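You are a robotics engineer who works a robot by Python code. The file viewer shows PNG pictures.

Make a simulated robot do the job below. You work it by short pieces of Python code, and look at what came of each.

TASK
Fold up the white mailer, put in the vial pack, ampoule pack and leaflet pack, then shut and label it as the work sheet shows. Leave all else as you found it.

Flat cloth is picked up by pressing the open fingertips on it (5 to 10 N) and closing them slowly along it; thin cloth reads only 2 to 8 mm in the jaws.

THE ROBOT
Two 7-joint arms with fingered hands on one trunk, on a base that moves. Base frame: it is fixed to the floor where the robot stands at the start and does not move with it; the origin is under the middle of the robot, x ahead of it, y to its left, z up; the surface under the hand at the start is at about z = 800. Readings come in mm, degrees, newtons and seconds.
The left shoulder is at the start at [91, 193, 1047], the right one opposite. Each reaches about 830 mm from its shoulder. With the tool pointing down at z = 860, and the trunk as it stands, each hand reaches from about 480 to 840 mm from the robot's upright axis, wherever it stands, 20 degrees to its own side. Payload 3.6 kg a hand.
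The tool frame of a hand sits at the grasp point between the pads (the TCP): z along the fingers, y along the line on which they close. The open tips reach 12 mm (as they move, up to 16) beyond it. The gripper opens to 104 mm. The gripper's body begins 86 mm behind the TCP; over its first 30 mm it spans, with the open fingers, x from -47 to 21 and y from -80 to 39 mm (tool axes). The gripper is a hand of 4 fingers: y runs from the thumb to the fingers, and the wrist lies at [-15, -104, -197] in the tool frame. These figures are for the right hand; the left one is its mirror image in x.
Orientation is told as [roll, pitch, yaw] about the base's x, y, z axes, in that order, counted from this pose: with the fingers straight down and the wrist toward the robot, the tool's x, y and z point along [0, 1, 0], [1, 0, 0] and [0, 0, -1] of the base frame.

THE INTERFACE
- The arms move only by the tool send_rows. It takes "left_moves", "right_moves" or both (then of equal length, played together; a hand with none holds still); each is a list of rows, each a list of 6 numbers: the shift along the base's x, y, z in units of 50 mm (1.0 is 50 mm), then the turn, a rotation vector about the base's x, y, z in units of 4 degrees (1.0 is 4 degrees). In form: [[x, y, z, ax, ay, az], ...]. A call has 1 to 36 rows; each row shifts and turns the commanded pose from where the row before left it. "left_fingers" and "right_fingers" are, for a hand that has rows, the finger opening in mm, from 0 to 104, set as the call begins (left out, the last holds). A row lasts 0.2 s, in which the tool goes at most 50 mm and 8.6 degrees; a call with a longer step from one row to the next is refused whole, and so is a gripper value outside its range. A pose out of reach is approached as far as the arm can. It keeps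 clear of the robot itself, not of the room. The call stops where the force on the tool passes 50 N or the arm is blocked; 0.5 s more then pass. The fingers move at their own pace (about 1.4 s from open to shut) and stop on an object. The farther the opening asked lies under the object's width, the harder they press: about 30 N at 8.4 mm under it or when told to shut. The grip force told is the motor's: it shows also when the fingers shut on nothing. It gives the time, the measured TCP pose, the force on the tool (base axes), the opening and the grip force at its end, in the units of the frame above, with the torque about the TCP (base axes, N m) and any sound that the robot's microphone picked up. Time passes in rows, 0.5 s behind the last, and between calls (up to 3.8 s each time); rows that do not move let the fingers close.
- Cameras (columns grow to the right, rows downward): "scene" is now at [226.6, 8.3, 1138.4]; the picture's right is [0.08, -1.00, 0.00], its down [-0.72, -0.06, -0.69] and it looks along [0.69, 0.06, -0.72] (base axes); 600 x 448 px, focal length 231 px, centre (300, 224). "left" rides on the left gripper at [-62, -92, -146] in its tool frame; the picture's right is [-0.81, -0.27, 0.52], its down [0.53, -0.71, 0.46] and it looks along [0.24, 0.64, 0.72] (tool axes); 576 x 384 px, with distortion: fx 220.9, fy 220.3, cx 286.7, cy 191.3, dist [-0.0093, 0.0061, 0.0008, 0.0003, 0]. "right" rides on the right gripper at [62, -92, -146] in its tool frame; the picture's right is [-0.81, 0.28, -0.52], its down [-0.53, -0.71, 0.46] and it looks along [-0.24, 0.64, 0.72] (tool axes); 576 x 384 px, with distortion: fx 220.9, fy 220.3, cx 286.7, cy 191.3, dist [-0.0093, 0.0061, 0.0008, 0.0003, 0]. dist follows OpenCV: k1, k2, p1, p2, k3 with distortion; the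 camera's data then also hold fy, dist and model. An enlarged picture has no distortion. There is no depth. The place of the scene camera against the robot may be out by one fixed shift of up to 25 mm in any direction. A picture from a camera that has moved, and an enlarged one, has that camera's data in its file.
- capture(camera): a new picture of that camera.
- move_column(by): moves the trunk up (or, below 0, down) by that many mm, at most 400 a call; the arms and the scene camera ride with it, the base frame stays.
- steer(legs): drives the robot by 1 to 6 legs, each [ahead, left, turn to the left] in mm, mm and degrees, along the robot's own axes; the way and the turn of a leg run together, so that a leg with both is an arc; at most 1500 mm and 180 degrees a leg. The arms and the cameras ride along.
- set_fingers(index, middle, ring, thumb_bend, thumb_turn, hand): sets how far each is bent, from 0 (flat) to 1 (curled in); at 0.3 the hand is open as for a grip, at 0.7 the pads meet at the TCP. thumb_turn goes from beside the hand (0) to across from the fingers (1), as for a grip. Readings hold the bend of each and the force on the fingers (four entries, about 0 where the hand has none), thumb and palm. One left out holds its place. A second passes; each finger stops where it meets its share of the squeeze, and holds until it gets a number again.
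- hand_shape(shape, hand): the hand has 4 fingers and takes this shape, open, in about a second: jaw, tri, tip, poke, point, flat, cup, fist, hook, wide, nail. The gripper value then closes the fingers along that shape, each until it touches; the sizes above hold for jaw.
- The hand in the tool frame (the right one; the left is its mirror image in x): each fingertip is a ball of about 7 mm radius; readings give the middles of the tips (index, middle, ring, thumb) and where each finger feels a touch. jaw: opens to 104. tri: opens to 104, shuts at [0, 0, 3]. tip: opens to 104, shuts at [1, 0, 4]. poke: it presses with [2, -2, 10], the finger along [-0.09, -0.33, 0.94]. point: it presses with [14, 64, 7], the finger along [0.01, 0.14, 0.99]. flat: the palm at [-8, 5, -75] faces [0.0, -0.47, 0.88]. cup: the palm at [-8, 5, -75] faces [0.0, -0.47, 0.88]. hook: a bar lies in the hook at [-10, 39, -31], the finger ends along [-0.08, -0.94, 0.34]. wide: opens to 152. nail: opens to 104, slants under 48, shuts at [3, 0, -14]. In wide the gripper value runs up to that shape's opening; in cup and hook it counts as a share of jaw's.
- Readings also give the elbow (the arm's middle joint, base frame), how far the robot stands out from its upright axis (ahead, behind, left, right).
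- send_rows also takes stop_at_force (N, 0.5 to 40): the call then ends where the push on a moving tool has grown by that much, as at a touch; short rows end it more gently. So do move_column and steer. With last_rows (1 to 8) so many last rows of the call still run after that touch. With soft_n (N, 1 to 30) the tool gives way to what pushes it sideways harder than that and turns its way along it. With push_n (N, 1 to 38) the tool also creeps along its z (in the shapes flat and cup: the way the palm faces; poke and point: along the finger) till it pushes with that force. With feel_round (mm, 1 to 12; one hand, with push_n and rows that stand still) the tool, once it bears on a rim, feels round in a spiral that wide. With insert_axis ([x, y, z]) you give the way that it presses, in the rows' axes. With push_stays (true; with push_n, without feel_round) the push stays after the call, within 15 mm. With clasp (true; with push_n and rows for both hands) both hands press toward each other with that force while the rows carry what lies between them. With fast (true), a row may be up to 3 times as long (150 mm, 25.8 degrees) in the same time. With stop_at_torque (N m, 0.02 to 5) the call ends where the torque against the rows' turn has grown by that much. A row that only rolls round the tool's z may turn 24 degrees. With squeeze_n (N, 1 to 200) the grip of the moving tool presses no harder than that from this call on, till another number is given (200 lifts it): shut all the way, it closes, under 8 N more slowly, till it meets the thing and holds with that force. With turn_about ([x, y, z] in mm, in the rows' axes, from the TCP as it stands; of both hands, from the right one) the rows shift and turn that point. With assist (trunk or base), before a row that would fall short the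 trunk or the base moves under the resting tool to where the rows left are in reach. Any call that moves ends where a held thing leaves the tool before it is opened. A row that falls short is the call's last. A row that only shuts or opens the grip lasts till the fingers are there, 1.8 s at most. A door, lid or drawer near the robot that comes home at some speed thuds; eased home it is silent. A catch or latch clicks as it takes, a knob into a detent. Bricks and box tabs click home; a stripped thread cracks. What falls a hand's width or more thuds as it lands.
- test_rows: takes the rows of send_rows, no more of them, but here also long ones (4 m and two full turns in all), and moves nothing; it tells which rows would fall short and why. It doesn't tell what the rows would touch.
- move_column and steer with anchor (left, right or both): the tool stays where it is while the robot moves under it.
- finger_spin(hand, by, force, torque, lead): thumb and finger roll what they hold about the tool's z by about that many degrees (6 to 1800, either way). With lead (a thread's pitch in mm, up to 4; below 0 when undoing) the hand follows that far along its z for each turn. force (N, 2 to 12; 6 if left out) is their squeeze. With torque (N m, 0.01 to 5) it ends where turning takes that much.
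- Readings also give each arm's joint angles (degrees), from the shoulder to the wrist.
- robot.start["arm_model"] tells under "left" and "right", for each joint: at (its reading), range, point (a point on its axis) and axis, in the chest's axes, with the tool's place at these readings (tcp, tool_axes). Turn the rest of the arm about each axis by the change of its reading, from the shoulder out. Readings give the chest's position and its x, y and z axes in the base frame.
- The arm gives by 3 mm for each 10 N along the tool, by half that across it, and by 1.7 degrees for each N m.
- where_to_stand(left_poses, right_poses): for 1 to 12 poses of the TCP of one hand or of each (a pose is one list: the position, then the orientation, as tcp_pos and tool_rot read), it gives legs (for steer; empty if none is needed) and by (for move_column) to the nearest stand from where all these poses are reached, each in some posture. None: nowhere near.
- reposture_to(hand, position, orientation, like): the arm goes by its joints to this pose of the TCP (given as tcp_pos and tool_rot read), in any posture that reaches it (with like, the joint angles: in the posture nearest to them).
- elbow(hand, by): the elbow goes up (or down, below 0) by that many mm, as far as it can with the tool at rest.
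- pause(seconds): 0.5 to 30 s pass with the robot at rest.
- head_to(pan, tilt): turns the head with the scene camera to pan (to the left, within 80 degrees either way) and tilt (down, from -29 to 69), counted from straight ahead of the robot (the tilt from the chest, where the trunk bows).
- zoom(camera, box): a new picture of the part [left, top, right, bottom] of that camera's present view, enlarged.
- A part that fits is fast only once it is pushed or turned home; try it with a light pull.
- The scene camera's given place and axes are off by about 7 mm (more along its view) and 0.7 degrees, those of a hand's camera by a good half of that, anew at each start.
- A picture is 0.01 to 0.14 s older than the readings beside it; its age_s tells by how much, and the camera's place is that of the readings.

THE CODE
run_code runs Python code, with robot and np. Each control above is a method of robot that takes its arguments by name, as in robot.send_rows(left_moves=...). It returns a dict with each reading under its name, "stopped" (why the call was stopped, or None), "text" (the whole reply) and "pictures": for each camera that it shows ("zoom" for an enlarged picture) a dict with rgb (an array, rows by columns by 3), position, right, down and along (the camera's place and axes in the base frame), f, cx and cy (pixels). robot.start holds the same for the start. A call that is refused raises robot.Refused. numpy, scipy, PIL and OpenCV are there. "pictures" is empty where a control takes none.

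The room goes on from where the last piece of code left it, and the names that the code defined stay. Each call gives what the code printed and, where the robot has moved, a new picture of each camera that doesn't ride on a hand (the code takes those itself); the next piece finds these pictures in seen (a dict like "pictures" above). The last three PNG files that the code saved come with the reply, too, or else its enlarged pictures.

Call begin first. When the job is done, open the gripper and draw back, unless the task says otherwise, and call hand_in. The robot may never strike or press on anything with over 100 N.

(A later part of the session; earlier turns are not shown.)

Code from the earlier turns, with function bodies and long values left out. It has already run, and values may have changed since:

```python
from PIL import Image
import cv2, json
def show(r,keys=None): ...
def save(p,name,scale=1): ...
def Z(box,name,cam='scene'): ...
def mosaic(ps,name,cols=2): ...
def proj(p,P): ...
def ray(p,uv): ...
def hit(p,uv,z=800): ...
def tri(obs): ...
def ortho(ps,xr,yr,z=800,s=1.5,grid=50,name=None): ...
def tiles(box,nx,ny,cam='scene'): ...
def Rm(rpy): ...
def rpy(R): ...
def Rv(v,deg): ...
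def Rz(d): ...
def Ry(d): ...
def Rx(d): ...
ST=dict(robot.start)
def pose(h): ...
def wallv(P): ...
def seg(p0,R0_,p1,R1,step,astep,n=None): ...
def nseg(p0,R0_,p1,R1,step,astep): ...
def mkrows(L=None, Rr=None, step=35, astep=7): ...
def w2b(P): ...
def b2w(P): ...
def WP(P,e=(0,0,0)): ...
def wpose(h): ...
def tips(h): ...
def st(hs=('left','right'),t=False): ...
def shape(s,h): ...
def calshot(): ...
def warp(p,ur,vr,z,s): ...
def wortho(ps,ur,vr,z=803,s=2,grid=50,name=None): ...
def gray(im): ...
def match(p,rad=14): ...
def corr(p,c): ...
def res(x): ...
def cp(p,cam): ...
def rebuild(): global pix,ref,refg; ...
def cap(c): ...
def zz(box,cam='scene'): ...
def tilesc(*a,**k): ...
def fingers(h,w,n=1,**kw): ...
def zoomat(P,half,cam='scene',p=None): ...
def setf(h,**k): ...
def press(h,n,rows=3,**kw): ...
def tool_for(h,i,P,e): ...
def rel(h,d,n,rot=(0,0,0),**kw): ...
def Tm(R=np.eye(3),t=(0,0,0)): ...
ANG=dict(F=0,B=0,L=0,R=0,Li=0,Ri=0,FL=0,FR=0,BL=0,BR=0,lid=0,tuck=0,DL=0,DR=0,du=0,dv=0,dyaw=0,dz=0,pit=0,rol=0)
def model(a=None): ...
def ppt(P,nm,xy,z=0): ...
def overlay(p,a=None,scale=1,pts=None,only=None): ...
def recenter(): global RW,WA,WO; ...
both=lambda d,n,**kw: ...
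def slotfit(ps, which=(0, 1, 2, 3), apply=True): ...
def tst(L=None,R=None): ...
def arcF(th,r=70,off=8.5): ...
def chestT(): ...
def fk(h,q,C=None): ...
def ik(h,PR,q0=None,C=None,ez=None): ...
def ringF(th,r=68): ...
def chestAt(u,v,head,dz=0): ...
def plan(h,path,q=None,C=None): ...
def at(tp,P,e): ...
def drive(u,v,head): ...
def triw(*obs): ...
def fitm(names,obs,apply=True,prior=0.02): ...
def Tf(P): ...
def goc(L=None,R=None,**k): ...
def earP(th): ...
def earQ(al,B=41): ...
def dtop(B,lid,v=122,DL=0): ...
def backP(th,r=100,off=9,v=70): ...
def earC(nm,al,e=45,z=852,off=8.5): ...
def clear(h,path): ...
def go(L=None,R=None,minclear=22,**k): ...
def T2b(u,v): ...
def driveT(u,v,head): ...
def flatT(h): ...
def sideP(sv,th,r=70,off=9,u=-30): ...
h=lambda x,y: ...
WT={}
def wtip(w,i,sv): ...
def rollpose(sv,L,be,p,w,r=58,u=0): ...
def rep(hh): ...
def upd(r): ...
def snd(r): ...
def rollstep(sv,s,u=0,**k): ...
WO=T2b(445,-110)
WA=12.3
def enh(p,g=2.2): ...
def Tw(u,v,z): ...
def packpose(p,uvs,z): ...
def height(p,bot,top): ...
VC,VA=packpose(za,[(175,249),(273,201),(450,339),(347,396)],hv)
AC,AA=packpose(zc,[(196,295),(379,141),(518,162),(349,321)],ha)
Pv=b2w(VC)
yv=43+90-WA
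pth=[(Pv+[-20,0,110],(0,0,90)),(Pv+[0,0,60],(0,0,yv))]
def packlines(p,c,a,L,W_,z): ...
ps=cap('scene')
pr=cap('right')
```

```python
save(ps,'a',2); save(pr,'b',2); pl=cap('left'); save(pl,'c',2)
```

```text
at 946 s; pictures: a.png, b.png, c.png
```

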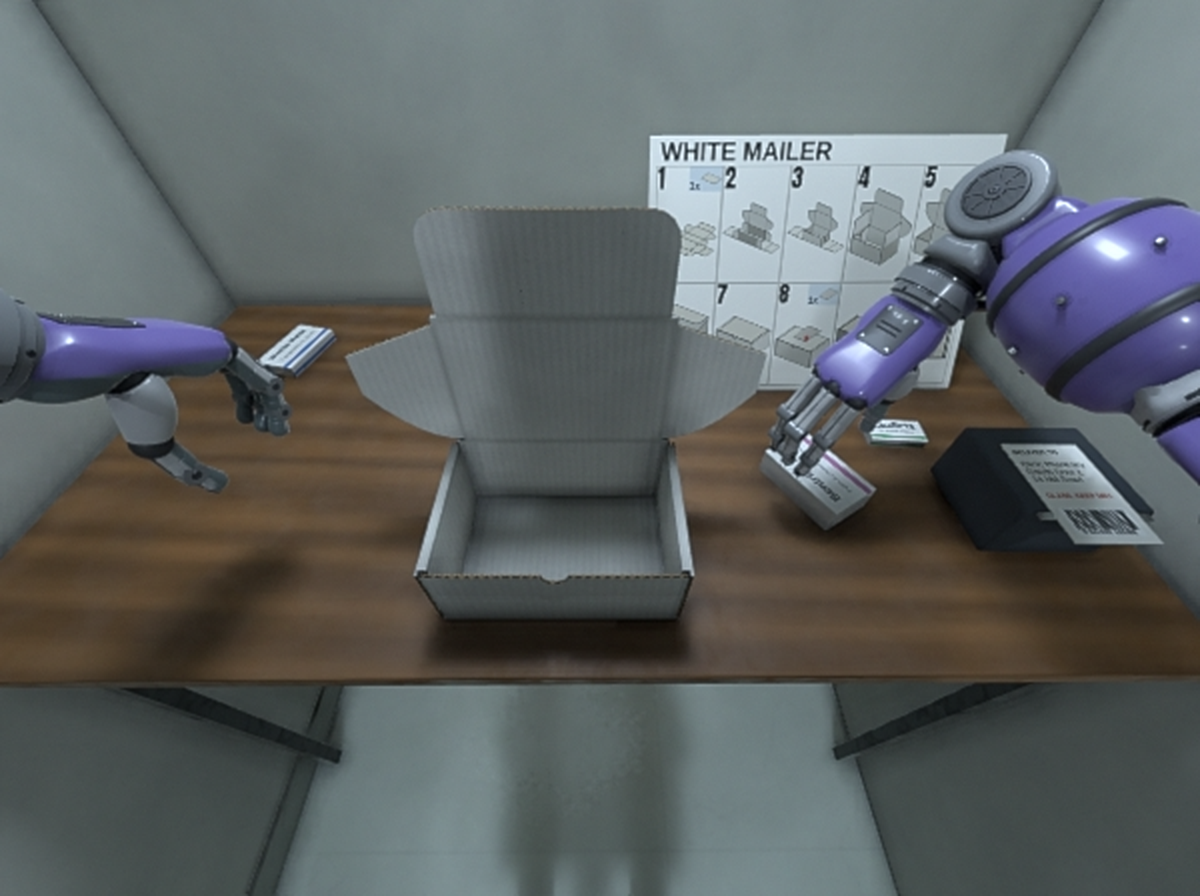

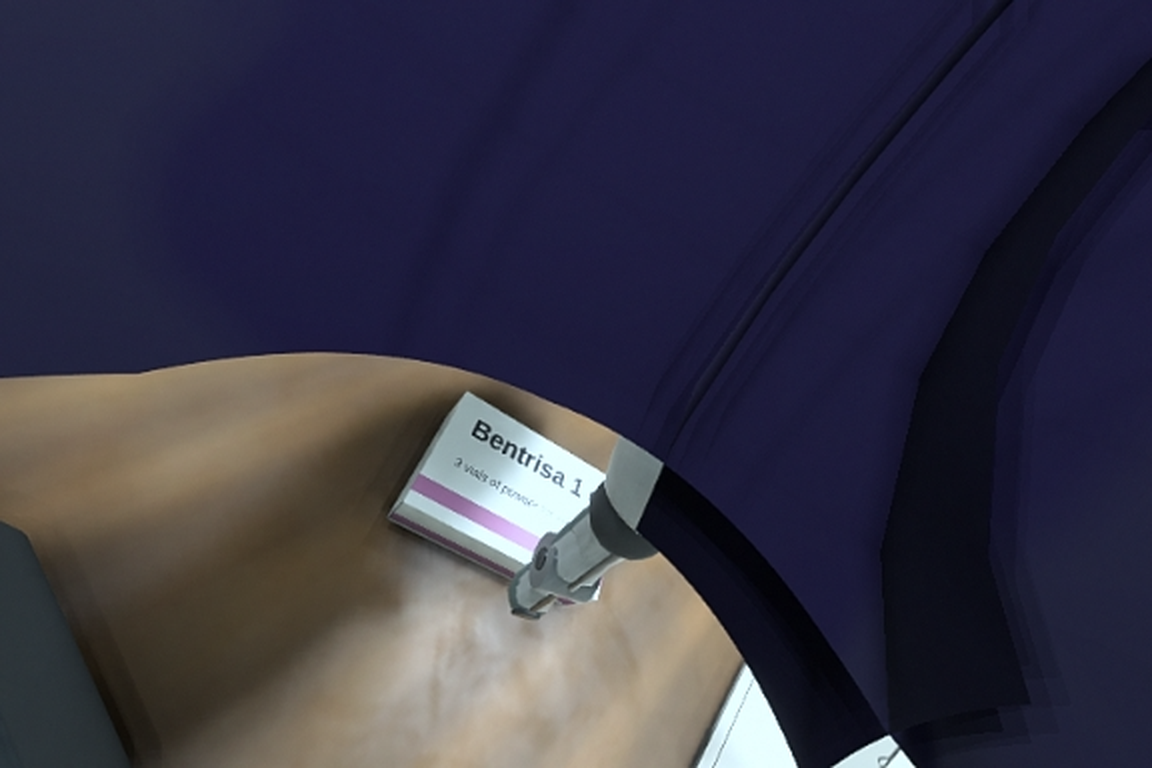

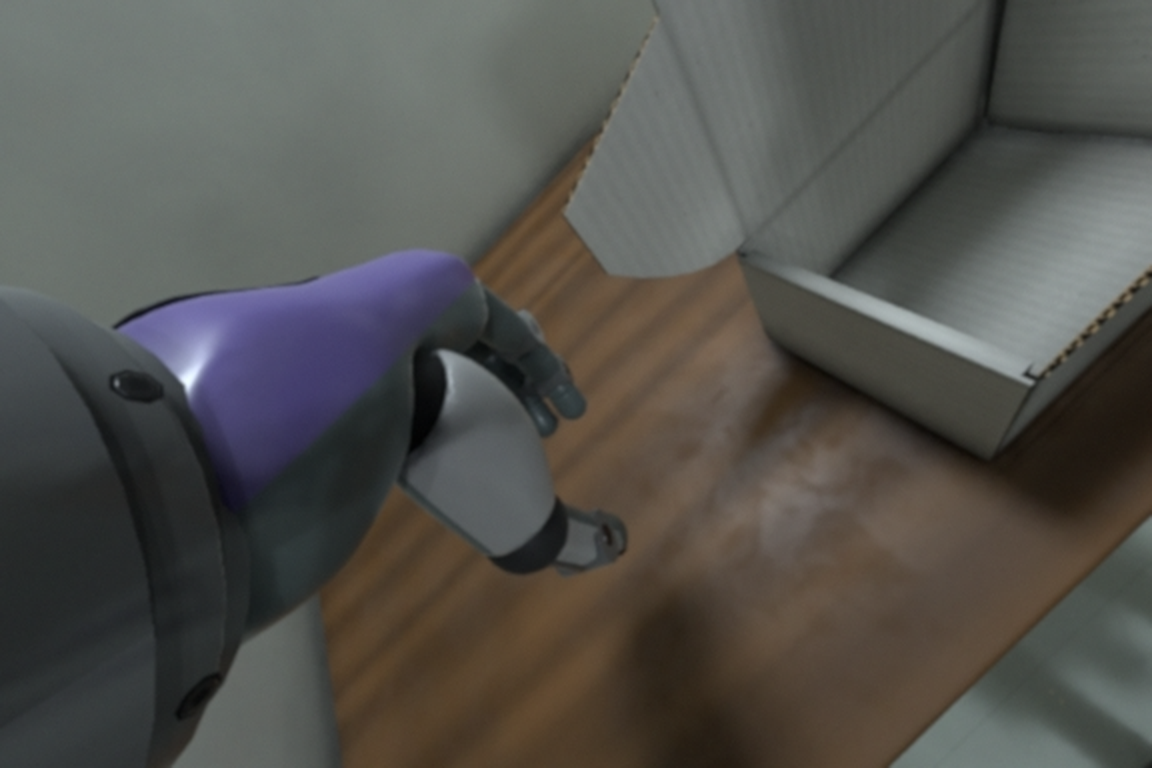

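```python
zb=zz([185,200,365,335]); Image.fromarray(overlay(zb)).save('a.png'); save(zb,'b'); print(zb['rgb'].shape)
```

```text
(448, 600, 3)
at 946 s; pictures: a.png, b.png
```

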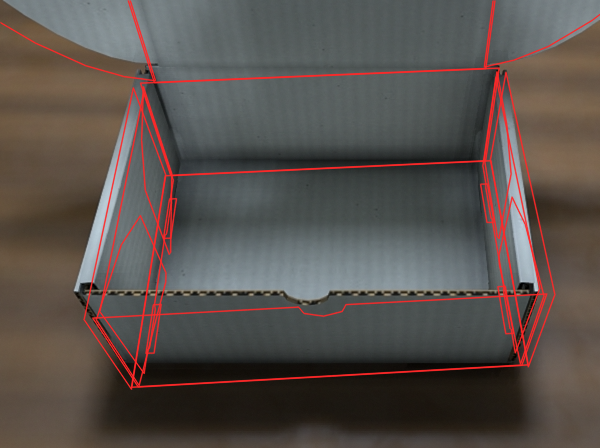

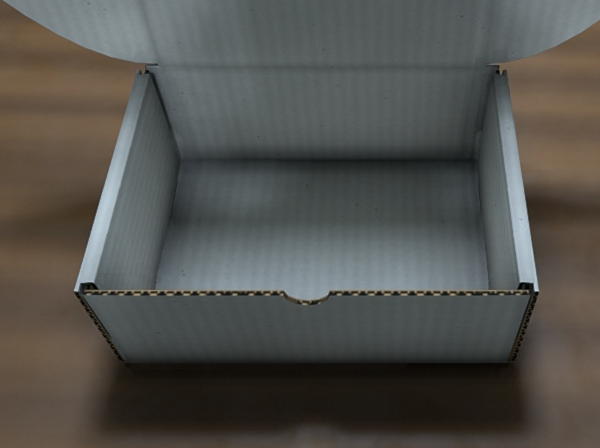

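```python
P=model()
for nm,xy in [('F',(87,109)),('F',(87,-109)),('floor',(-70.5,109)),('floor',(-70.5,-109))]: print(nm,xy,ppt(P,nm,xy), proj(zb,w2b(ppt(P,nm,xy))))
```

```text
F (87, 109) [ -69.5 -109.   889. ] [[554.1 293.6]]
F (87, -109) [-69.5 109.  889. ] [[ 85.2 318.5]]
floor (-70.5, 109) [-70.5 109.  802. ] [[131.4 389.1]]
floor (-70.5, -109) [ -70.5 -109.   802. ] [[528.4 366.7]]
at 946 s; pictures: none, as the robot has not moved
```

```python
Pv_b=w2b(Pv); yv_b=yv+WA
fitm(['du','dv','dyaw'],[(zb,(539,292),'F',(87,109.5)),(zb,(75,292),'F',(87,-109.5)),(zb,(121,362),'floor',(-70.5,109)),(zb,(514,362),'floor',(-70.5,-109)),(zb,(137,69),'L',(88,-70.5)),(zb,(507,70),'R',(88,70.5))])
recenter()
Image.fromarray(overlay(zb)).save('a.png')
Pv=b2w(Pv_b); yv=yv_b-WA; print(Pv,yv)
go(R=(Pv,(0,0,yv)),step=8,stop_at_force=5); st(['right'],True)
pr=cap('right'); save(pr,'b'); save(zoomat(Pv,70),'c')
```

```text
{'du': 8.2, 'dv': 3.6, 'dyaw': -3.3} res mm [0.9 0.9 1.  0.9 0.9 0.6]
frame [466.7  -7.7   0. ] 12.44
[  84.4 -276.4  818. ] 120.56182224705755
right [  85.  -275.5  817.7] [  0.   -0.1 120.7] F [-0.4 -0.   0.6] w 93.1 jaw ff [0.0, 0.0, 0.0, 0.0, 0.0, 0.1] elb [-139.  -388.2 1021.3] 
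  tips [[52.9, -234.0, 812.4], [68.9, -225.0, 813.5], [82.2, -215.0, 818.3], [112.2, -321.8, 814.3]] J [90.3, 37.4, -51.2, 57.4, 95.6, -103.7, -104.9]
at 949 s; pictures: scene, a.png, b.png, c.png
```

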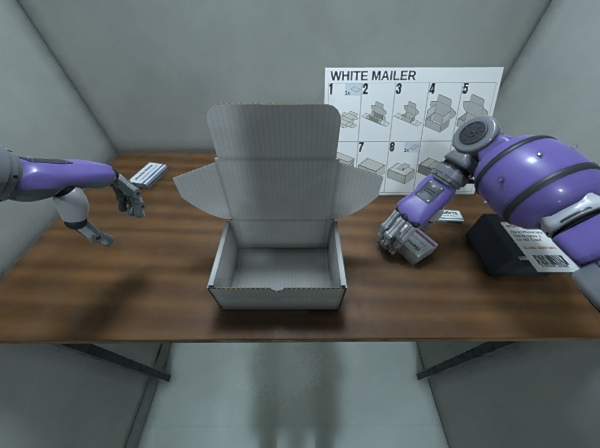

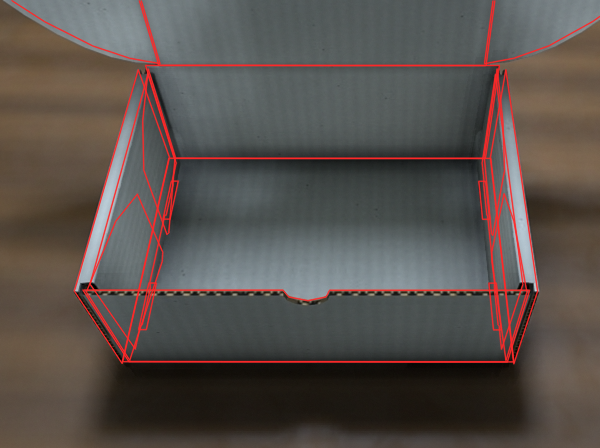

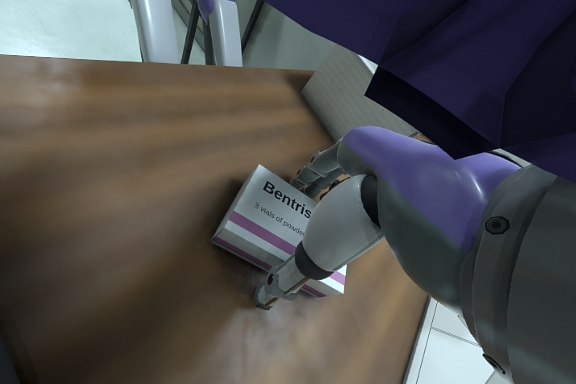

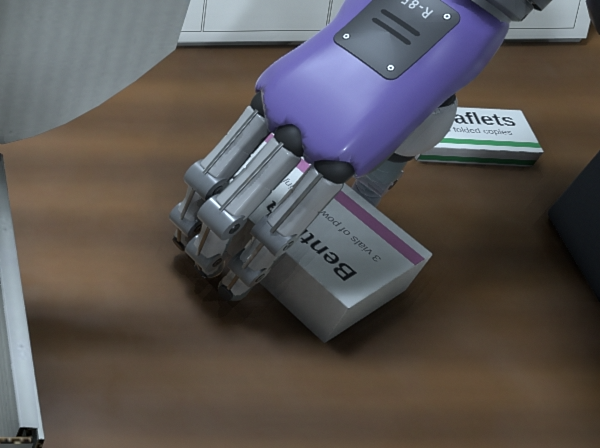

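```python
fingers('right',0,n=2,squeeze_n=14); st(['right'],True); print(ST['right_grip_force'] if 'right_grip_force' in ST else [k for k in ST if 'right' in k])
r=rel('right',(0,0,40),5); st(['right'],True)
r=robot.pause(seconds=1); upd(r); st(['right'])
pr=cap('right'); save(pr,'b'); save(zoomat(wpose('right')[0],70),'c')
```

```text
right [  84.9 -275.7  817.8] [  0.   -0.1 120.7] F [ 0.3 -0.1  0.1] w 55.8 jaw ff [6.1, 3.7, 2.2, 0.0, 12.1, 0.0] elb [-136.8 -387.8 1020.6] 
  tips [[63.2, -251.0, 814.1], [76.8, -242.9, 813.6], [93.0, -233.5, 817.8], [104.3, -308.9, 814.6]] J [90.3, 37.4, -51.2, 57.5, 95.6, -103.7, -104.8]
13.5
right [  83.9 -275.1  858.7] [ -0.1  -0.1 120.6] F [ 0.6 -0.6 -1.9] w 53.7 jaw ff [6.9, 4.8, 2.2, 0.1, 13.8, 0.0] elb [-136.6 -392.3 1033.1] 
  tips [[62.2, -250.4, 854.9], [75.9, -242.3, 854.5], [92.2, -233.5, 857.3], [103.2, -308.4, 855.5]] J [92.8, 38.7, -49.5, 61.1, 97.1, -107.2, -100.4]
right [  83.9 -275.1  858.5] [  0.   -0.1 120.7] F [-0.5  0.  -0.6] w 53.4 jaw ff [6.5, 4.8, 2.5, 0.1, 13.6, 0.0] elb [-136.6 -392.3 1033.1]
at 953 s; pictures: scene, b.png, c.png
```

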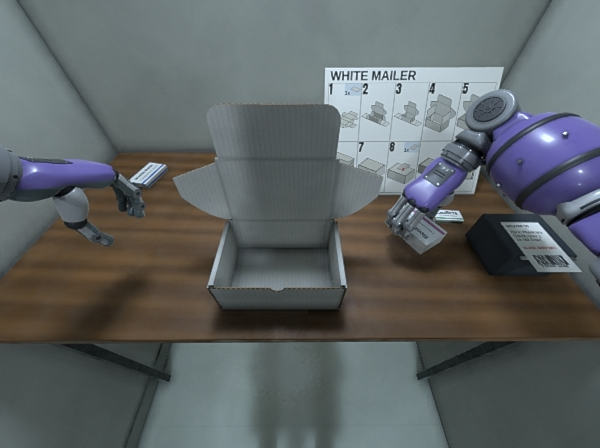

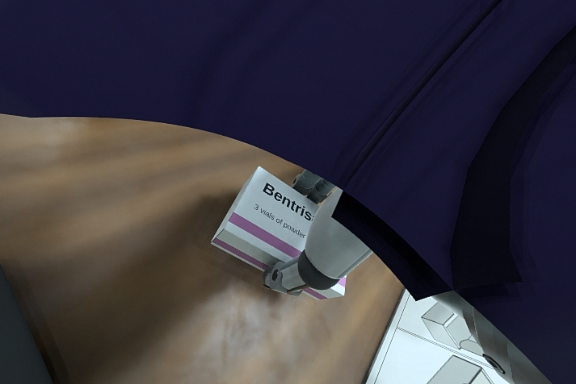

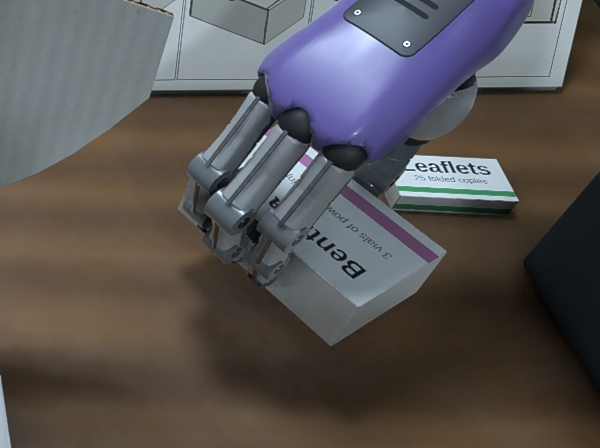

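```python
c=b2w([VC[0],VC[1],818]); off=Rm((0,0,yv)).T@(c-Pv); print('pack centre in tool',off)
go(R=[((20,-270,900),(0,0,100)),((-3,-250,935),(0,0,90))],step=22,astep=4); st(['right'])
go(R=((-1,-36,935),(0,0,90)),step=22); st(['right'],True)
pr=cap('right'); save(pr,'b'); zb=zz([185,170,365,305]); Image.fromarray(overlay(zb)).save('a.png')
```

```text
pack centre in tool [-0.  0.  0.]
right [  -2.3 -249.9  935.4] [ 0.  0. 90.] F [ 0.   0.5 -1.2] w 53.5 jaw ff [7.4, 4.1, 1.5, 0.1, 13.2, 0.1] elb [-232.  -479.5 1050.4] 
right [ -2.1 -36.5 933.7] [ 0.2  0.  90.1] F [ 0.6 -0.4 -1.1] w 53.5 jaw ff [7.3, 4.4, 1.8, 0.0, 13.4, 0.0] elb [-124.9 -365.1 1014.4] 
  tips [[-8.3, -4.2, 929.9], [7.6, -4.2, 929.4], [24.8, -4.9, 933.5], [-2.9, -75.5, 930.9]] J [91.1, 33.1, -52.9, 110.4, 87.3, -81.9, -23.0]
at 958 s; pictures: scene, b.png, a.png
```

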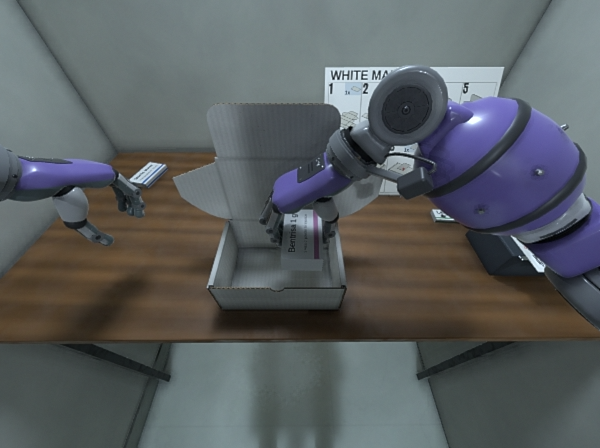

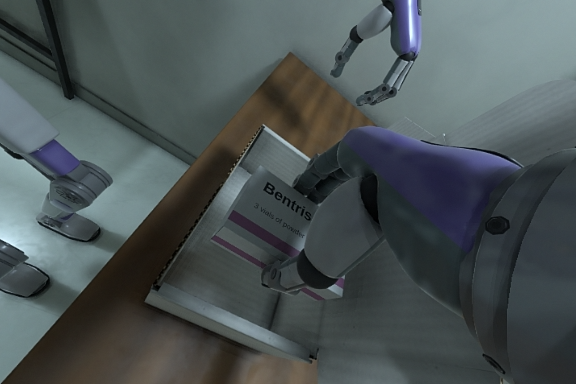

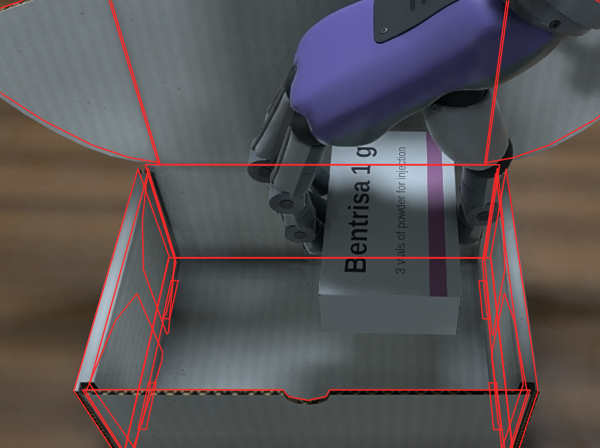

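```python
for uv in [(319,296),(460,296),(451,131)]: print(b2w(hit(zb,uv,946.2)))
for uv in [(322,334),(456,334)]: print(b2w(hit(zb,uv,916.2)))
go(R=((2,-32,880),(0,0,90)),step=10,stop_at_force=3); st(['right'])
zb=zz([185,170,365,305]); Image.fromarray(overlay(zb)).save('a.png'); save(cap('right'),'b')
```

```text
[-54.4  -8.8 946.2]
[-54.4 -69.3 946.2]
[ 45.8 -71.2 946.2]
[-55.5  -8.4 916.2]
[-55.4 -69.6 916.2]
right [  1.9 -32.7 880.8] [ 0.1 -0.1 90.1] F [ 0.1 -0.2 -1.4] w 53.9 jaw ff [6.7, 5.0, 2.4, 0.0, 13.9, 0.0] elb [-138.2 -367.5  992.3]
at 961 s; pictures: scene, a.png, b.png
```

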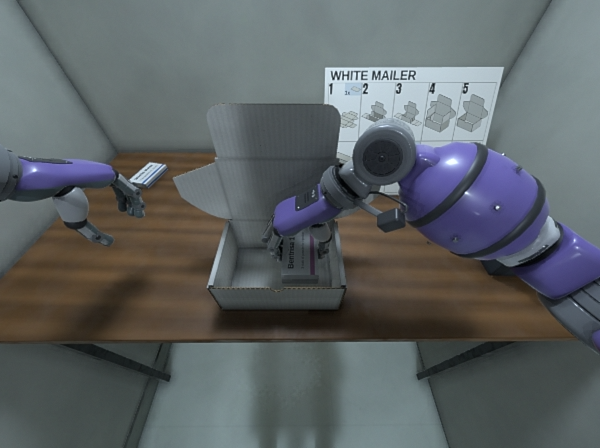

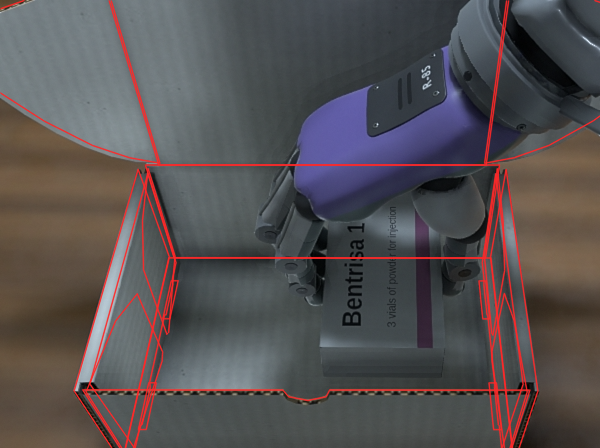

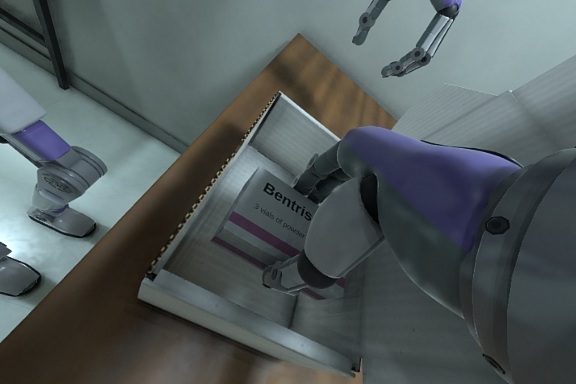

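```python
go(R=[((8,-32,860),(0,0,90)),((8,-32,830),(0,0,90))],step=8,stop_at_force=3); st(['right'])
if not ST['stopped']:
    rel('right',(0,0,-14),7,stop_at_force=2.5); st(['right'],True)
zb=zz([185,170,365,305]); Image.fromarray(overlay(zb)).save('a.png'); save(cap('right'),'b')
```

```text
right [  8.5 -30.9 829.6] [-0.4 -0.1 90.1] F [ 1.   0.3 -0.9] w 53.7 jaw ff [6.7, 4.6, 1.9, 0.0, 13.4, 0.1] elb [-147.5 -361.7  969.9] 
STOPPED stopped in row 7 (right hand): the force on the tool changed by as much as was asked; the commanded pose now lies on the row's line, as far along as the tool got
right [  9.5 -31.8 821.1] [-0.4 -0.1 90.1] F [-0.8  0.3  0.1] w 53.7 jaw ff [6.7, 5.0, 1.7, 0.1, 13.6, 0.0] elb [-153.6 -363.5  969.8] 
  tips [[3.4, 0.5, 817.3], [19.3, 0.5, 816.9], [36.5, -0.2, 821.2], [10.1, -71.0, 818.5]] J [80.7, 32.6, -59.0, 103.5, 78.7, -71.3, -33.6]
at 965 s; pictures: scene, a.png, b.png
```

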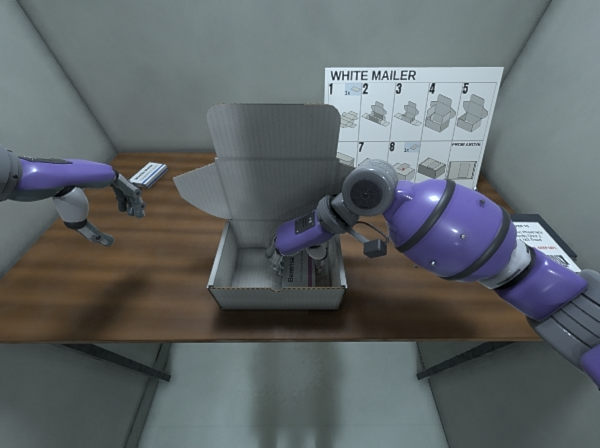

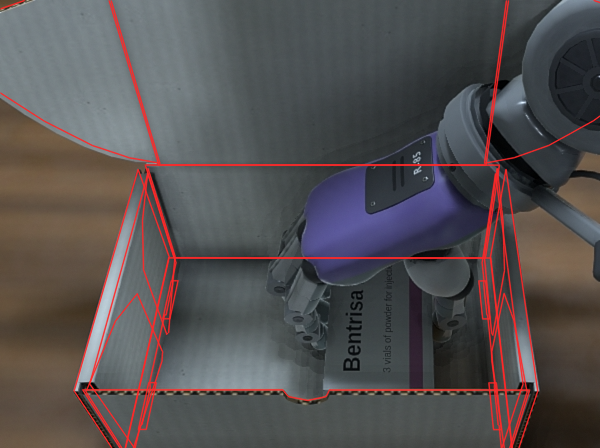

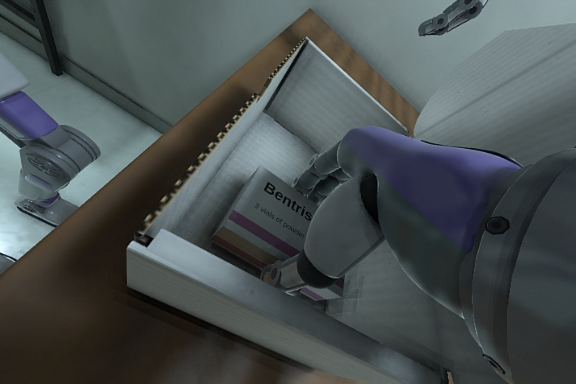

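```python
fingers('right',68,n=2); st(['right'],True)
go(R=((7,-29,880),(0,0,90)),step=10,stop_at_force=4); st(['right'])
zb=zz([185,170,365,305]); Image.fromarray(overlay(zb)).save('a.png'); save(cap('right'),'b')
```

```text
right [  9.5 -31.9 820.9] [-0.4 -0.1 90.1] F [ 0.5 -0.5 -0.3] w 68.6 jaw ff [0.0, 0.1, 0.1, 0.0, 0.0, 0.0] elb [-153.6 -363.5  969.8] 
  tips [[4.1, 9.5, 817.2], [20.5, 9.9, 816.4], [36.7, 10.0, 821.2], [8.7, -73.6, 817.9]] J [80.7, 32.6, -59.0, 103.5, 78.6, -71.3, -33.6]
right [  6.1 -28.2 878.6] [ 0.1  0.1 90. ] F [-0.4  0.5 -0.6] w 68.7 jaw ff [0.0, 0.0, 0.0, 0.1, 0.0, 0.0] elb [-136.6 -361.9  992.8]
at 969 s; pictures: scene, a.png, b.png
```

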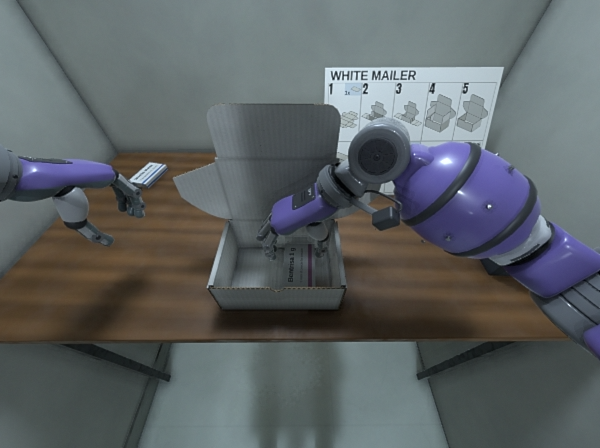

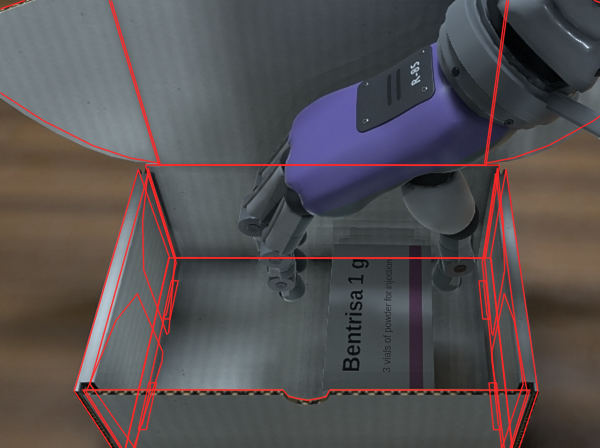

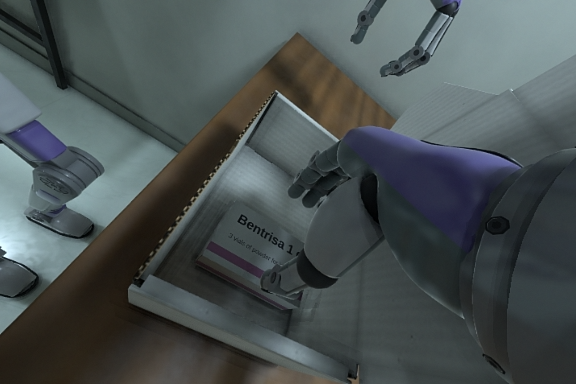

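```python
for uv in [(332,245),(428,245),(323,388),(435,388)]: print(b2w(hit(zb,uv,833.5)))
Rn=Rx(-22)@Rm((0,0,90))
mid=np.array(ST['right_fingertips'][1]); print(mid)
go(R=at(mid,(10,14,870),Rn),step=12,astep=4); st(['right'],True)
go(R=at(mid,(10,14,820),Rn),step=8,stop_at_force=3); st(['right'],True)
zb=zz([185,170,365,305]); Image.fromarray(overlay(zb)).save('a.png'); save(cap('right'),'b')
```

```text
[ 56.9  -3.6 833.5]
[ 57.  -64.7 833.5]
[-41.   -3.1 833.5]
[-40.9 -64.8 833.5]
[-11.   41.8   4.6]
right [ -0.4 -22.7 891.6] [ 0.1 22.1 89.9] F [-0.1  0.3 -0.8] w 68.7 jaw ff [0.0, 0.1, 0.0, 0.0, 0.0, 0.0] elb [ -88.1 -301.1 1027.2] 
  tips [[-5.7, 14.3, 872.6], [10.7, 14.3, 871.6], [26.9, 16.1, 875.8], [-1.2, -62.6, 904.9]] J [97.9, 21.1, -66.1, 102.9, 76.0, -94.2, -15.3]
right [ -2.7 -22.9 838.5] [ 0.1 21.8 90. ] F [0.7 0.3 1.3] w 68.7 jaw ff [0.1, 0.0, 0.0, 0.0, 0.0, 0.0] elb [-102.9 -303.8 1004.7] 
  tips [[-8.1, 14.2, 819.7], [8.3, 14.2, 818.7], [24.5, 16.0, 822.9], [-3.5, -62.9, 851.6]] J [92.8, 21.9, -69.0, 101.6, 70.9, -89.4, -17.9]
at 973 s; pictures: scene, a.png, b.png
```

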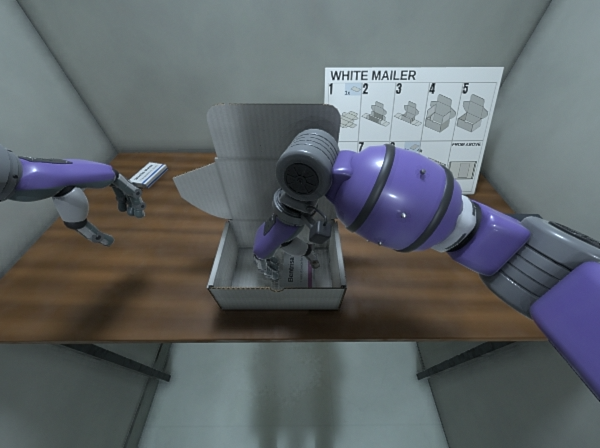

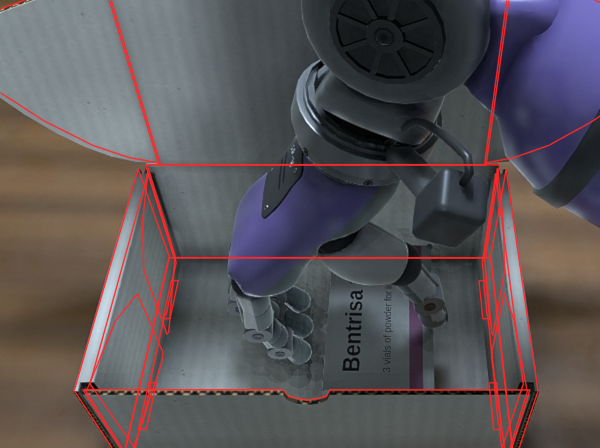

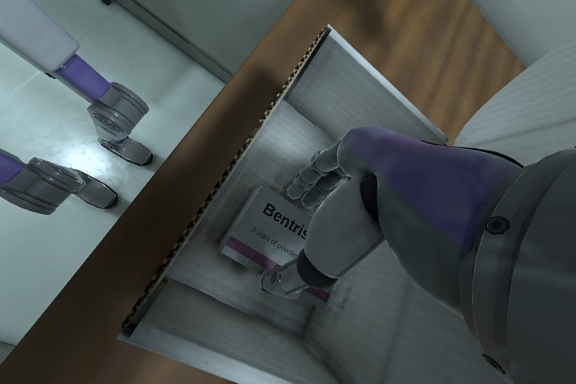

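```python
rel('right',(0,-21,0),7,stop_at_force=3); st(['right'],True)
rel('right',(0,14,0),3); rel('right',(0,0,60),5,stop_at_force=4); st(['right'])
go(R=[((-10,-40,950),(0,10,90)),((-40,-200,980),(0,0,70)),((-40,-280,980),(0,0,50))],step=25); st(['right'])
zb=zz([185,170,365,305]); Image.fromarray(overlay(zb)).save('a.png')
zs=zz([430,130,500,195]); save(zs,'b',1.5)
```

```text
right [ -2.7 -42.8 840.3] [ 0.  21.8 90. ] F [-0.   0.4 -0.3] w 68.9 jaw ff [0.1, 0.4, 0.0, 0.0, 0.0, 0.0] elb [-110.5 -325.9 1004.6] 
  tips [[-8.1, -5.8, 821.5], [8.3, -5.7, 820.5], [24.5, -3.9, 824.7], [-3.4, -82.8, 853.4]] J [92.1, 25.4, -68.1, 103.9, 71.7, -89.4, -19.2]
right [ -2.8 -29.8 900.1] [ 0.  21.8 89.9] F [-0.1 -0.2 -0.2] w 68.7 jaw ff [0.0, 0.1, 0.0, 0.1, 0.1, 0.0] elb [ -92.9 -310.6 1033.3] 
Traceback (most recent call last):
  File "code137", line 3, in <module>
    go(R=[((-10,-40,950),(0,10,90)),((-40,-200,980),(0,0,70)),((-40,-280,980),(0,0,50))],step=25); st(['right'])
    ~~^^^^^^^^^^^^^^^^^^^^^^^^^^^^^^^^^^^^^^^^^^^^^^^^^^^^^^^^^^^^^^^^^^^^^^^^^^^^^^^^^^^^^^^^^^^
  File "code74", line 15, in go
    if c<minclear and c<clear(h,[wpose(h)])-3: raise RuntimeError('wall clearance %s %.0f'%(h,c))
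                                               ^^^^^^^^^^^^^^^^^^^^^^^^^^^^^^^^^^^^^^^^^^^^^^^^^^
RuntimeError: wall clearance right 7
at 979 s; pictures: scene
```

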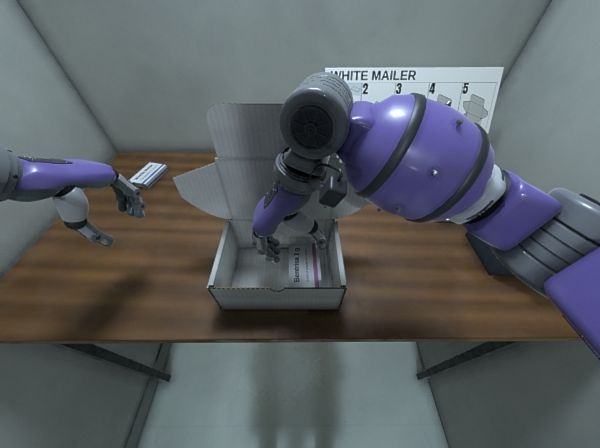

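```python
for tgt in [((0,-230,950),(0,0,80)),((0,-230,950),(0,0,50)),((0,-230,950),(0,0,20)),((0,-200,950),(0,0,60))]:
    print(tgt, clear('right',[((-10,-40,950),(0,10,90)),tgt]))
go(R=[((-10,-40,950),(0,10,90)),((0,-200,950),(0,0,70))],step=25); st(['right'],True)
zb=zz([185,170,365,305]); Image.fromarray(overlay(zb)).save('a.png')
zs=zz([430,130,500,195]); save(zs,'b',1.5)
```

```text
((0, -230, 950), (0, 0, 80)) 49.18430736202481
((0, -230, 950), (0, 0, 50)) 27.028984808920768
((0, -230, 950), (0, 0, 20)) 30.712460718695638
((0, -200, 950), (0, 0, 60)) 44.15313270851698
right [   1.2 -199.8  948.7] [-0.1  0.3 70. ] F [-0.2 -0.7 -0.2] w 68.7 jaw ff [0.0, 0.0, 0.0, 0.1, 0.0, 0.0] elb [-230.4 -477.1 1045. ] 
  tips [[10.3, -159.0, 944.8], [25.8, -164.3, 943.9], [41.1, -169.7, 948.5], [-13.9, -239.0, 946.2]] J [81.6, 60.8, -39.4, 117.6, 94.6, -77.3, -22.8]
at 981 s; pictures: scene, a.png, b.png
```

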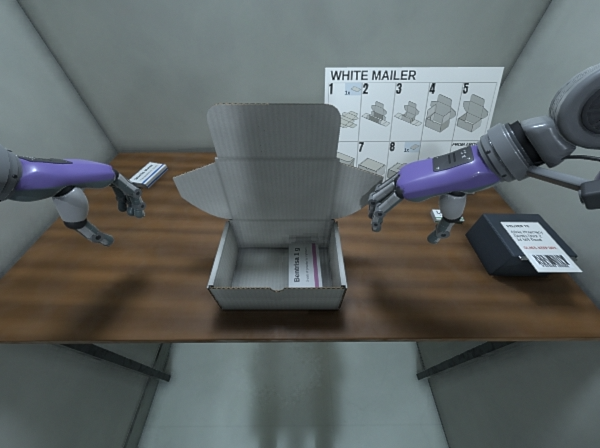

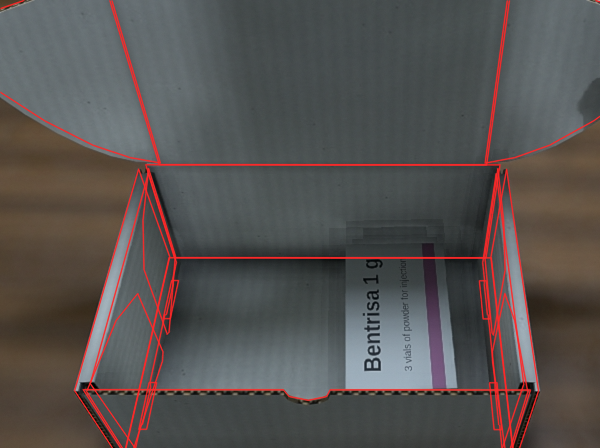

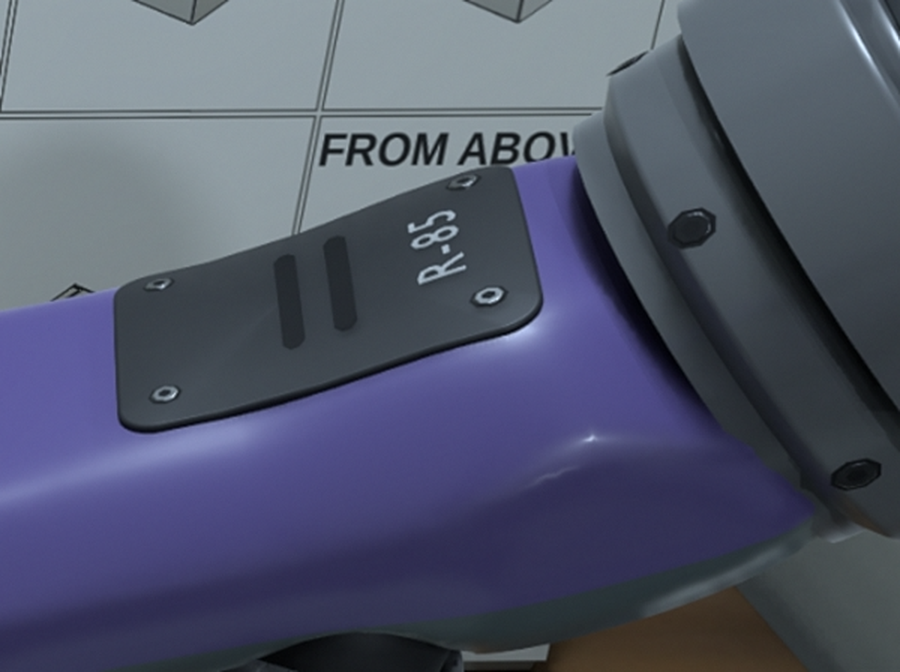

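```python
print(WT if not hasattr(WT,'shape') else WT.round(1))
print([k for k in ST]); 
for k in ST:
    if 'stand' in k or 'base' in k or 'chest' in k or 'col' in k: print(k,ST[k])
za=zoomat(b2w([AC[0],AC[1],810]),30); save(za,'a',1.5)
for yaw in (0,-10):
  for pit in (0,-10,-20):
    print(yaw,pit,robot.where_to_stand(left_poses=[[AC[0],AC[1],812,0,pit,yaw],[AC[0],AC[1],880,0,pit,yaw]])['text'][:300])
```

```text
{152: array([[ -7.1,  83.2, -14.8],
       [ 10.8,  83.9, -14.4],
       [ 28.1,  83.6, -16.6],
       [ -0.2, -83. , -15.7]]), 130: array([[ -6. ,  70.8,  -5. ],
       [ 11.2,  73. ,  -4. ],
       [ 27.6,  72.5,  -7.5],
       [ -0.3, -72.4,  -6. ]]), 110: array([[ -6.4,  61.5,   0.9],
       [ 11.8,  62.5,   1.5],
       [ 28.2,  62.2,  -1. ],
       [ -0.2, -62.4,  -0.3]]), 90: array([[ -5.8,  51.2,   4.2],
       [ 11.2,  50.9,   4.6],
       [ 26.6,  53. ,  -0.1],
       [ -0.2, -52.8,   3.1]]), 70: array([[ -5.7,  40.7,   4.2],
       [ 11.4,  42.5,   4.2],
       [ 26.2,  43.7,  -0.3],
       [  0.9, -42.7,   3.2]]), 50: array([[ -5.5,  32. ,   4.7],
       [ 10.3,  31.9,   3.8],
       [ 28.3,  32.3,  -0.2],
       [  0.2, -33.5,   2.7]]), 30: array([[ -5.3,  21.3,   4.7],
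       [ 11.3,  22.3,   4.2],
       [ 27.9,  22.9,  -0.3],
       [ -0.2, -22.9,   3.4]]), 12: array([[ -5.7,  12.4,   4.8],
       [ 10.8,  13.4,   4.5],
       [ 27.3,  14. ,  -0.4],
       [  0.2, -12.4,   3. ]])}
['stopped', 'text', 'clock', 'left_tcp_pos', 'left_tool_rot', 'left_contact_force', 'left_torque', 'left_gripper_width', 'left_grip_force', 'left_shape', 'left_bend', 'left_finger forces', 'left_fingertips', 'left_joint angles', 'left_elbow', 'right_tcp_pos', 'right_tool_rot', 'right_contact_force', 'right_torque', 'right_gripper_width', 'right_grip_force', 'right_shape', 'right_bend', 'right_finger forces', 'right_fingertips', 'right_joint angles', 'right_elbow', 'trunk travel left (down, up)', 'robot x, y, heading', 'stands out', 'chest position', 'chest axes', 'head pan, tilt', 'pictures', 'arm_model', 'stops so far', "left joints allow a turn about the tool's z of", "right joints allow a turn about the tool's z of", 'left_touch', 'stopped in row 9 (left hand)', 'left_mean force', 'right_mean force', 'left_still pressing with', 'right_touch', 'stopped in row 11 (right hand)', 'stopped in row 8 (left hand)', 'stopped in row 9 (right hand)', 'right_still pressing with', 'the left forearm leant on something, up to 22 N', 'stopped in row 3 (left hand)', 'the left forearm leant on something, up to 6 N', 'stopped in row 11 (left hand)', 'stopped in row 5 (left hand)', 'left hand out of reach, approached as far as the arm can', 'heard', 'stopped in row 3 (right hand)', 'stopped in row 12 (right hand)', 'stopped in row 7 (right hand)']
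stands out [523.0, 268.0, 541.0, 533.0]
chest position [93.7, -108.3, 1145.3]
chest axes [[0.8426, 0.1769, -0.5087], [-0.2056, 0.9786, -0.0002], [0.4978, 0.1048, 0.861]]
0 0 legs: [[150.0, 75.0, 0.0]]
by: -100.0
0 -10 legs: [[150.0, 150.0, 0.0]]
by: 0.0
0 -20 legs: [[150.0, 75.0, 0.0]]
by: 0.0
-10 0 legs: [[225.0, 75.0, 0.0]]
by: 0.0
-10 -10 legs: [[150.0, 150.0, 0.0]]
by: 0.0
-10 -20 legs: [[150.0, 150.0, 0.0]]
by: 0.0
at 981 s; pictures: scene, a.png
```

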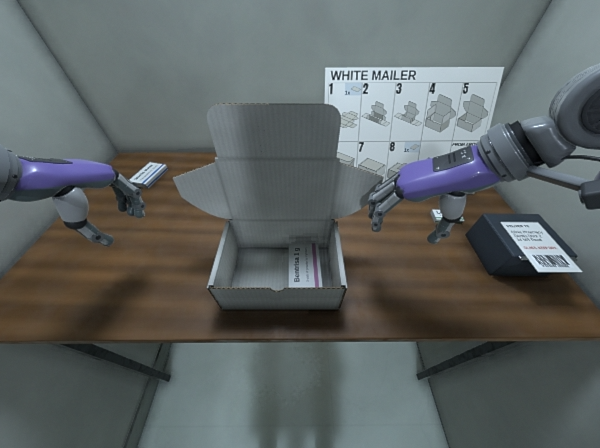

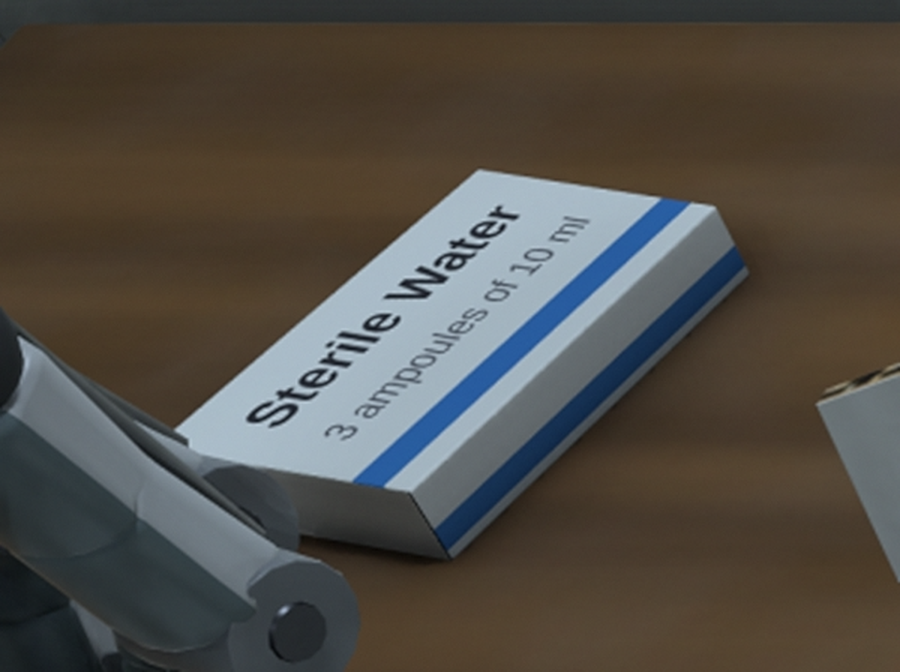

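```python
print(robot.start['chest position'],robot.start['chest axes'],robot.start['stands out'],ST['trunk travel left (down, up)'],ST['robot x, y, heading'])
print(ST['left_joint angles'])
print('h',height(za,np.array([450,559])/1.5,np.array([413,492])/1.5), height(za,np.array([748,272])/1.5,np.array([715,206])/1.5))
```

```text
[74.1, 0.7, 1059.5] [[0.8142, 0.0, -0.5806], [0.0, 1.0, 0.0], [0.5806, 0.0, 0.8142]] [630.0, 288.0, 436.0, 509.0] [-368.0, 169.0] [35.4, -124.3, 11.7]
[51.4, 60.1, -3.2, 129.5, 63.6, -88.4, 21.7]
h 816.25 816.5
at 981 s; pictures: none, as the robot has not moved
```

```python
def chest_for(u,v,head,col):
    # col 0 or 100 (interpolate/extrapolate)
    pit=np.interp(col,[-100,0,100],[40,35.5,30.6]); ah=np.interp(col,[-100,0,100],[88,74,59]); z=np.interp(col,[-100,0,100],[975,1059.5,1145.3])
    H=Rz(12+head); P=T2b(u,v); P=np.array([P[0],P[1],0.])+H@[ah,0,z]
    return Tm(H@Ry(pit),P)
print(chestT().round(2)); print(chest_for(10,-125,-0.3,100).round(2))
Ga=(b2w([AC[0],AC[1],812]),(0,0,0-WA))
for col in (100,0):
  for (u,v,hd) in [(60,0,0),(90,0,0),(120,0,0),(60,-50,-10),(90,-50,-10),(120,-50,-10),(60,50,-10),(90,50,-10),(60,0,-20),(90,0,-20)]:
    q,err,pts=ik('left',WP(*Ga),[50,20,-3,60,60,-60,20],chest_for(u,v,hd,col))
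    print(col,(u,v,hd),q.round(0),'err %.0f'%err,'elbT',Tf(pts[3]).round(0),'sh',Tf(pts[1]).round(0))
```

```text
[[   0.8   -0.2    0.5   93.7]
 [   0.2    1.     0.1 -108.3]
 [  -0.5   -0.     0.9 1145.3]
 [   0.     0.     0.     1. ]]
[[   0.8   -0.2    0.5   93.5]
 [   0.2    1.     0.1 -108.2]
 [  -0.5    0.     0.9 1145.3]
 [   0.     0.     0.     1. ]]
100 (60, 0, 0) [ 90.  24. -22.  39.  43. -60. -20.] err 0 elbT [399. 307.] sh [136. 193.]
100 (90, 0, 0) [ 81.  28. -21.  56.  43. -65. -13.] err 0 elbT [399. 332.] sh [166. 193.]
100 (120, 0, 0) [ 74.  32. -19.  68.  43. -68.  -9.] err 0 elbT [401. 351.] sh [196. 193.]
100 (60, -50, -10) [ 81.  40. -13.  45.  50. -62. -25.] err 0 elbT [404. 284.] sh [169. 126.]
100 (90, -50, -10) [ 71.  44. -10.  59.  52. -65. -18.] err 0 elbT [401. 308.] sh [199. 126.]
100 (120, -50, -10) [ 62.  48.  -7.  70.  53. -66. -13.] err 0 elbT [400. 329.] sh [229. 126.]
100 (60, 50, -10) [ 76.  35. -17.  61.  42. -65.  -7.] err 0 elbT [399. 362.] sh [169. 226.]
100 (90, 50, -10) [ 68.  39. -15.  73.  42. -68.  -2.] err 0 elbT [403. 382.] sh [199. 226.]
100 (60, 0, -20) [ 61.  51.  -4.  64.  53. -63. -11.] err 0 elbT [398. 340.] sh [197. 155.]
100 (90, 0, -20) [ 51.  54.   1.  74.  54. -64.  -6.] err 0 elbT [399. 361.] sh [227. 155.]
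0 (60, 0, 0) [ 96.  28. -21.  55.  42. -74. -12.] err 0 elbT [407. 331.] sh [150. 193.]
0 (90, 0, 0) [ 89.  32. -20.  68.  44. -78.  -7.] err 0 elbT [414. 351.] sh [180. 193.]
0 (120, 0, 0) [ 83.  36. -18.  78.  45. -81.  -3.] err 0 elbT [420. 368.] sh [210. 193.]
0 (60, -50, -10) [ 87.  45. -12.  58.  50. -75. -17.] err 0 elbT [411. 305.] sh [182. 124.]
0 (90, -50, -10) [ 79.  49.  -9.  70.  53. -77. -12.] err 0 elbT [413. 326.] sh [212. 124.]
0 (120, -50, -10) [ 70.  53.  -5.  79.  55. -78.  -8.] err 0 elbT [415. 345.] sh [242. 124.]
0 (60, 50, -10) [ 84.  39. -16.  72.  43. -78.  -2.] err 0 elbT [416. 378.] sh [182. 224.]
0 (90, 50, -10) [ 78.  43. -13.  82.  45. -81.   2.] err 0 elbT [424. 396.] sh [212. 224.]
0 (60, 0, -20) [ 68.  57.  -2.  73.  55. -75.  -6.] err 0 elbT [410. 356.] sh [211. 150.]
0 (90, 0, -20) [ 57.  60.   5.  83.  57. -75.  -1.] err 0 elbT [413. 376.] sh [241. 150.]
at 981 s; pictures: none, as the robot has not moved
```

```python
print(clear('right',[((-50,-300,950),(0,0,20))]))
r=upd(robot.elbow(hand='right',by=-100)); st(['right'])
plan('right',[((-20,-250,950),(0,0,45)),((-30,-310,950),(0,0,15))])
plan('left',[(Tw(600,230,900),(0,0,-12))])
upd(robot.head_to(pan=0,tilt=69)); p=cap('scene'); save(p,'a',1.5); print(p['position'],p['along']); upd(robot.head_to(pan=0,tilt=48))
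```

```text
63.68648730813129
right [   0.6 -199.9  948.5] [-0.1  0.2 70. ] F [0.9 0.4 0.7] w 68.7 jaw ff [0.0, 0.1, 0.1, 0.0, 0.1, 0.0] elb [-207.2 -404.8  951.3] 
r [  53   43    4  129   73 -102   -6] err 0.0 elb [-260. -427.  937.] wr [ -83. -334. 1147.] wall -534
r [  44   43   16  136   59 -107   12] err 0.0 elb [-295. -431.  925.] wr [-127. -352. 1147.] wall -538
l [ 68  49 -15  92  55 -79   1] err 0.0 elb [-216.  405.  985.] wr [  49.  370. 1097.] wall 299
[ 212.2 -100.9 1191.3] [ 0.3  0.1 -0.9]
at 985 s; pictures: scene, a.png
```

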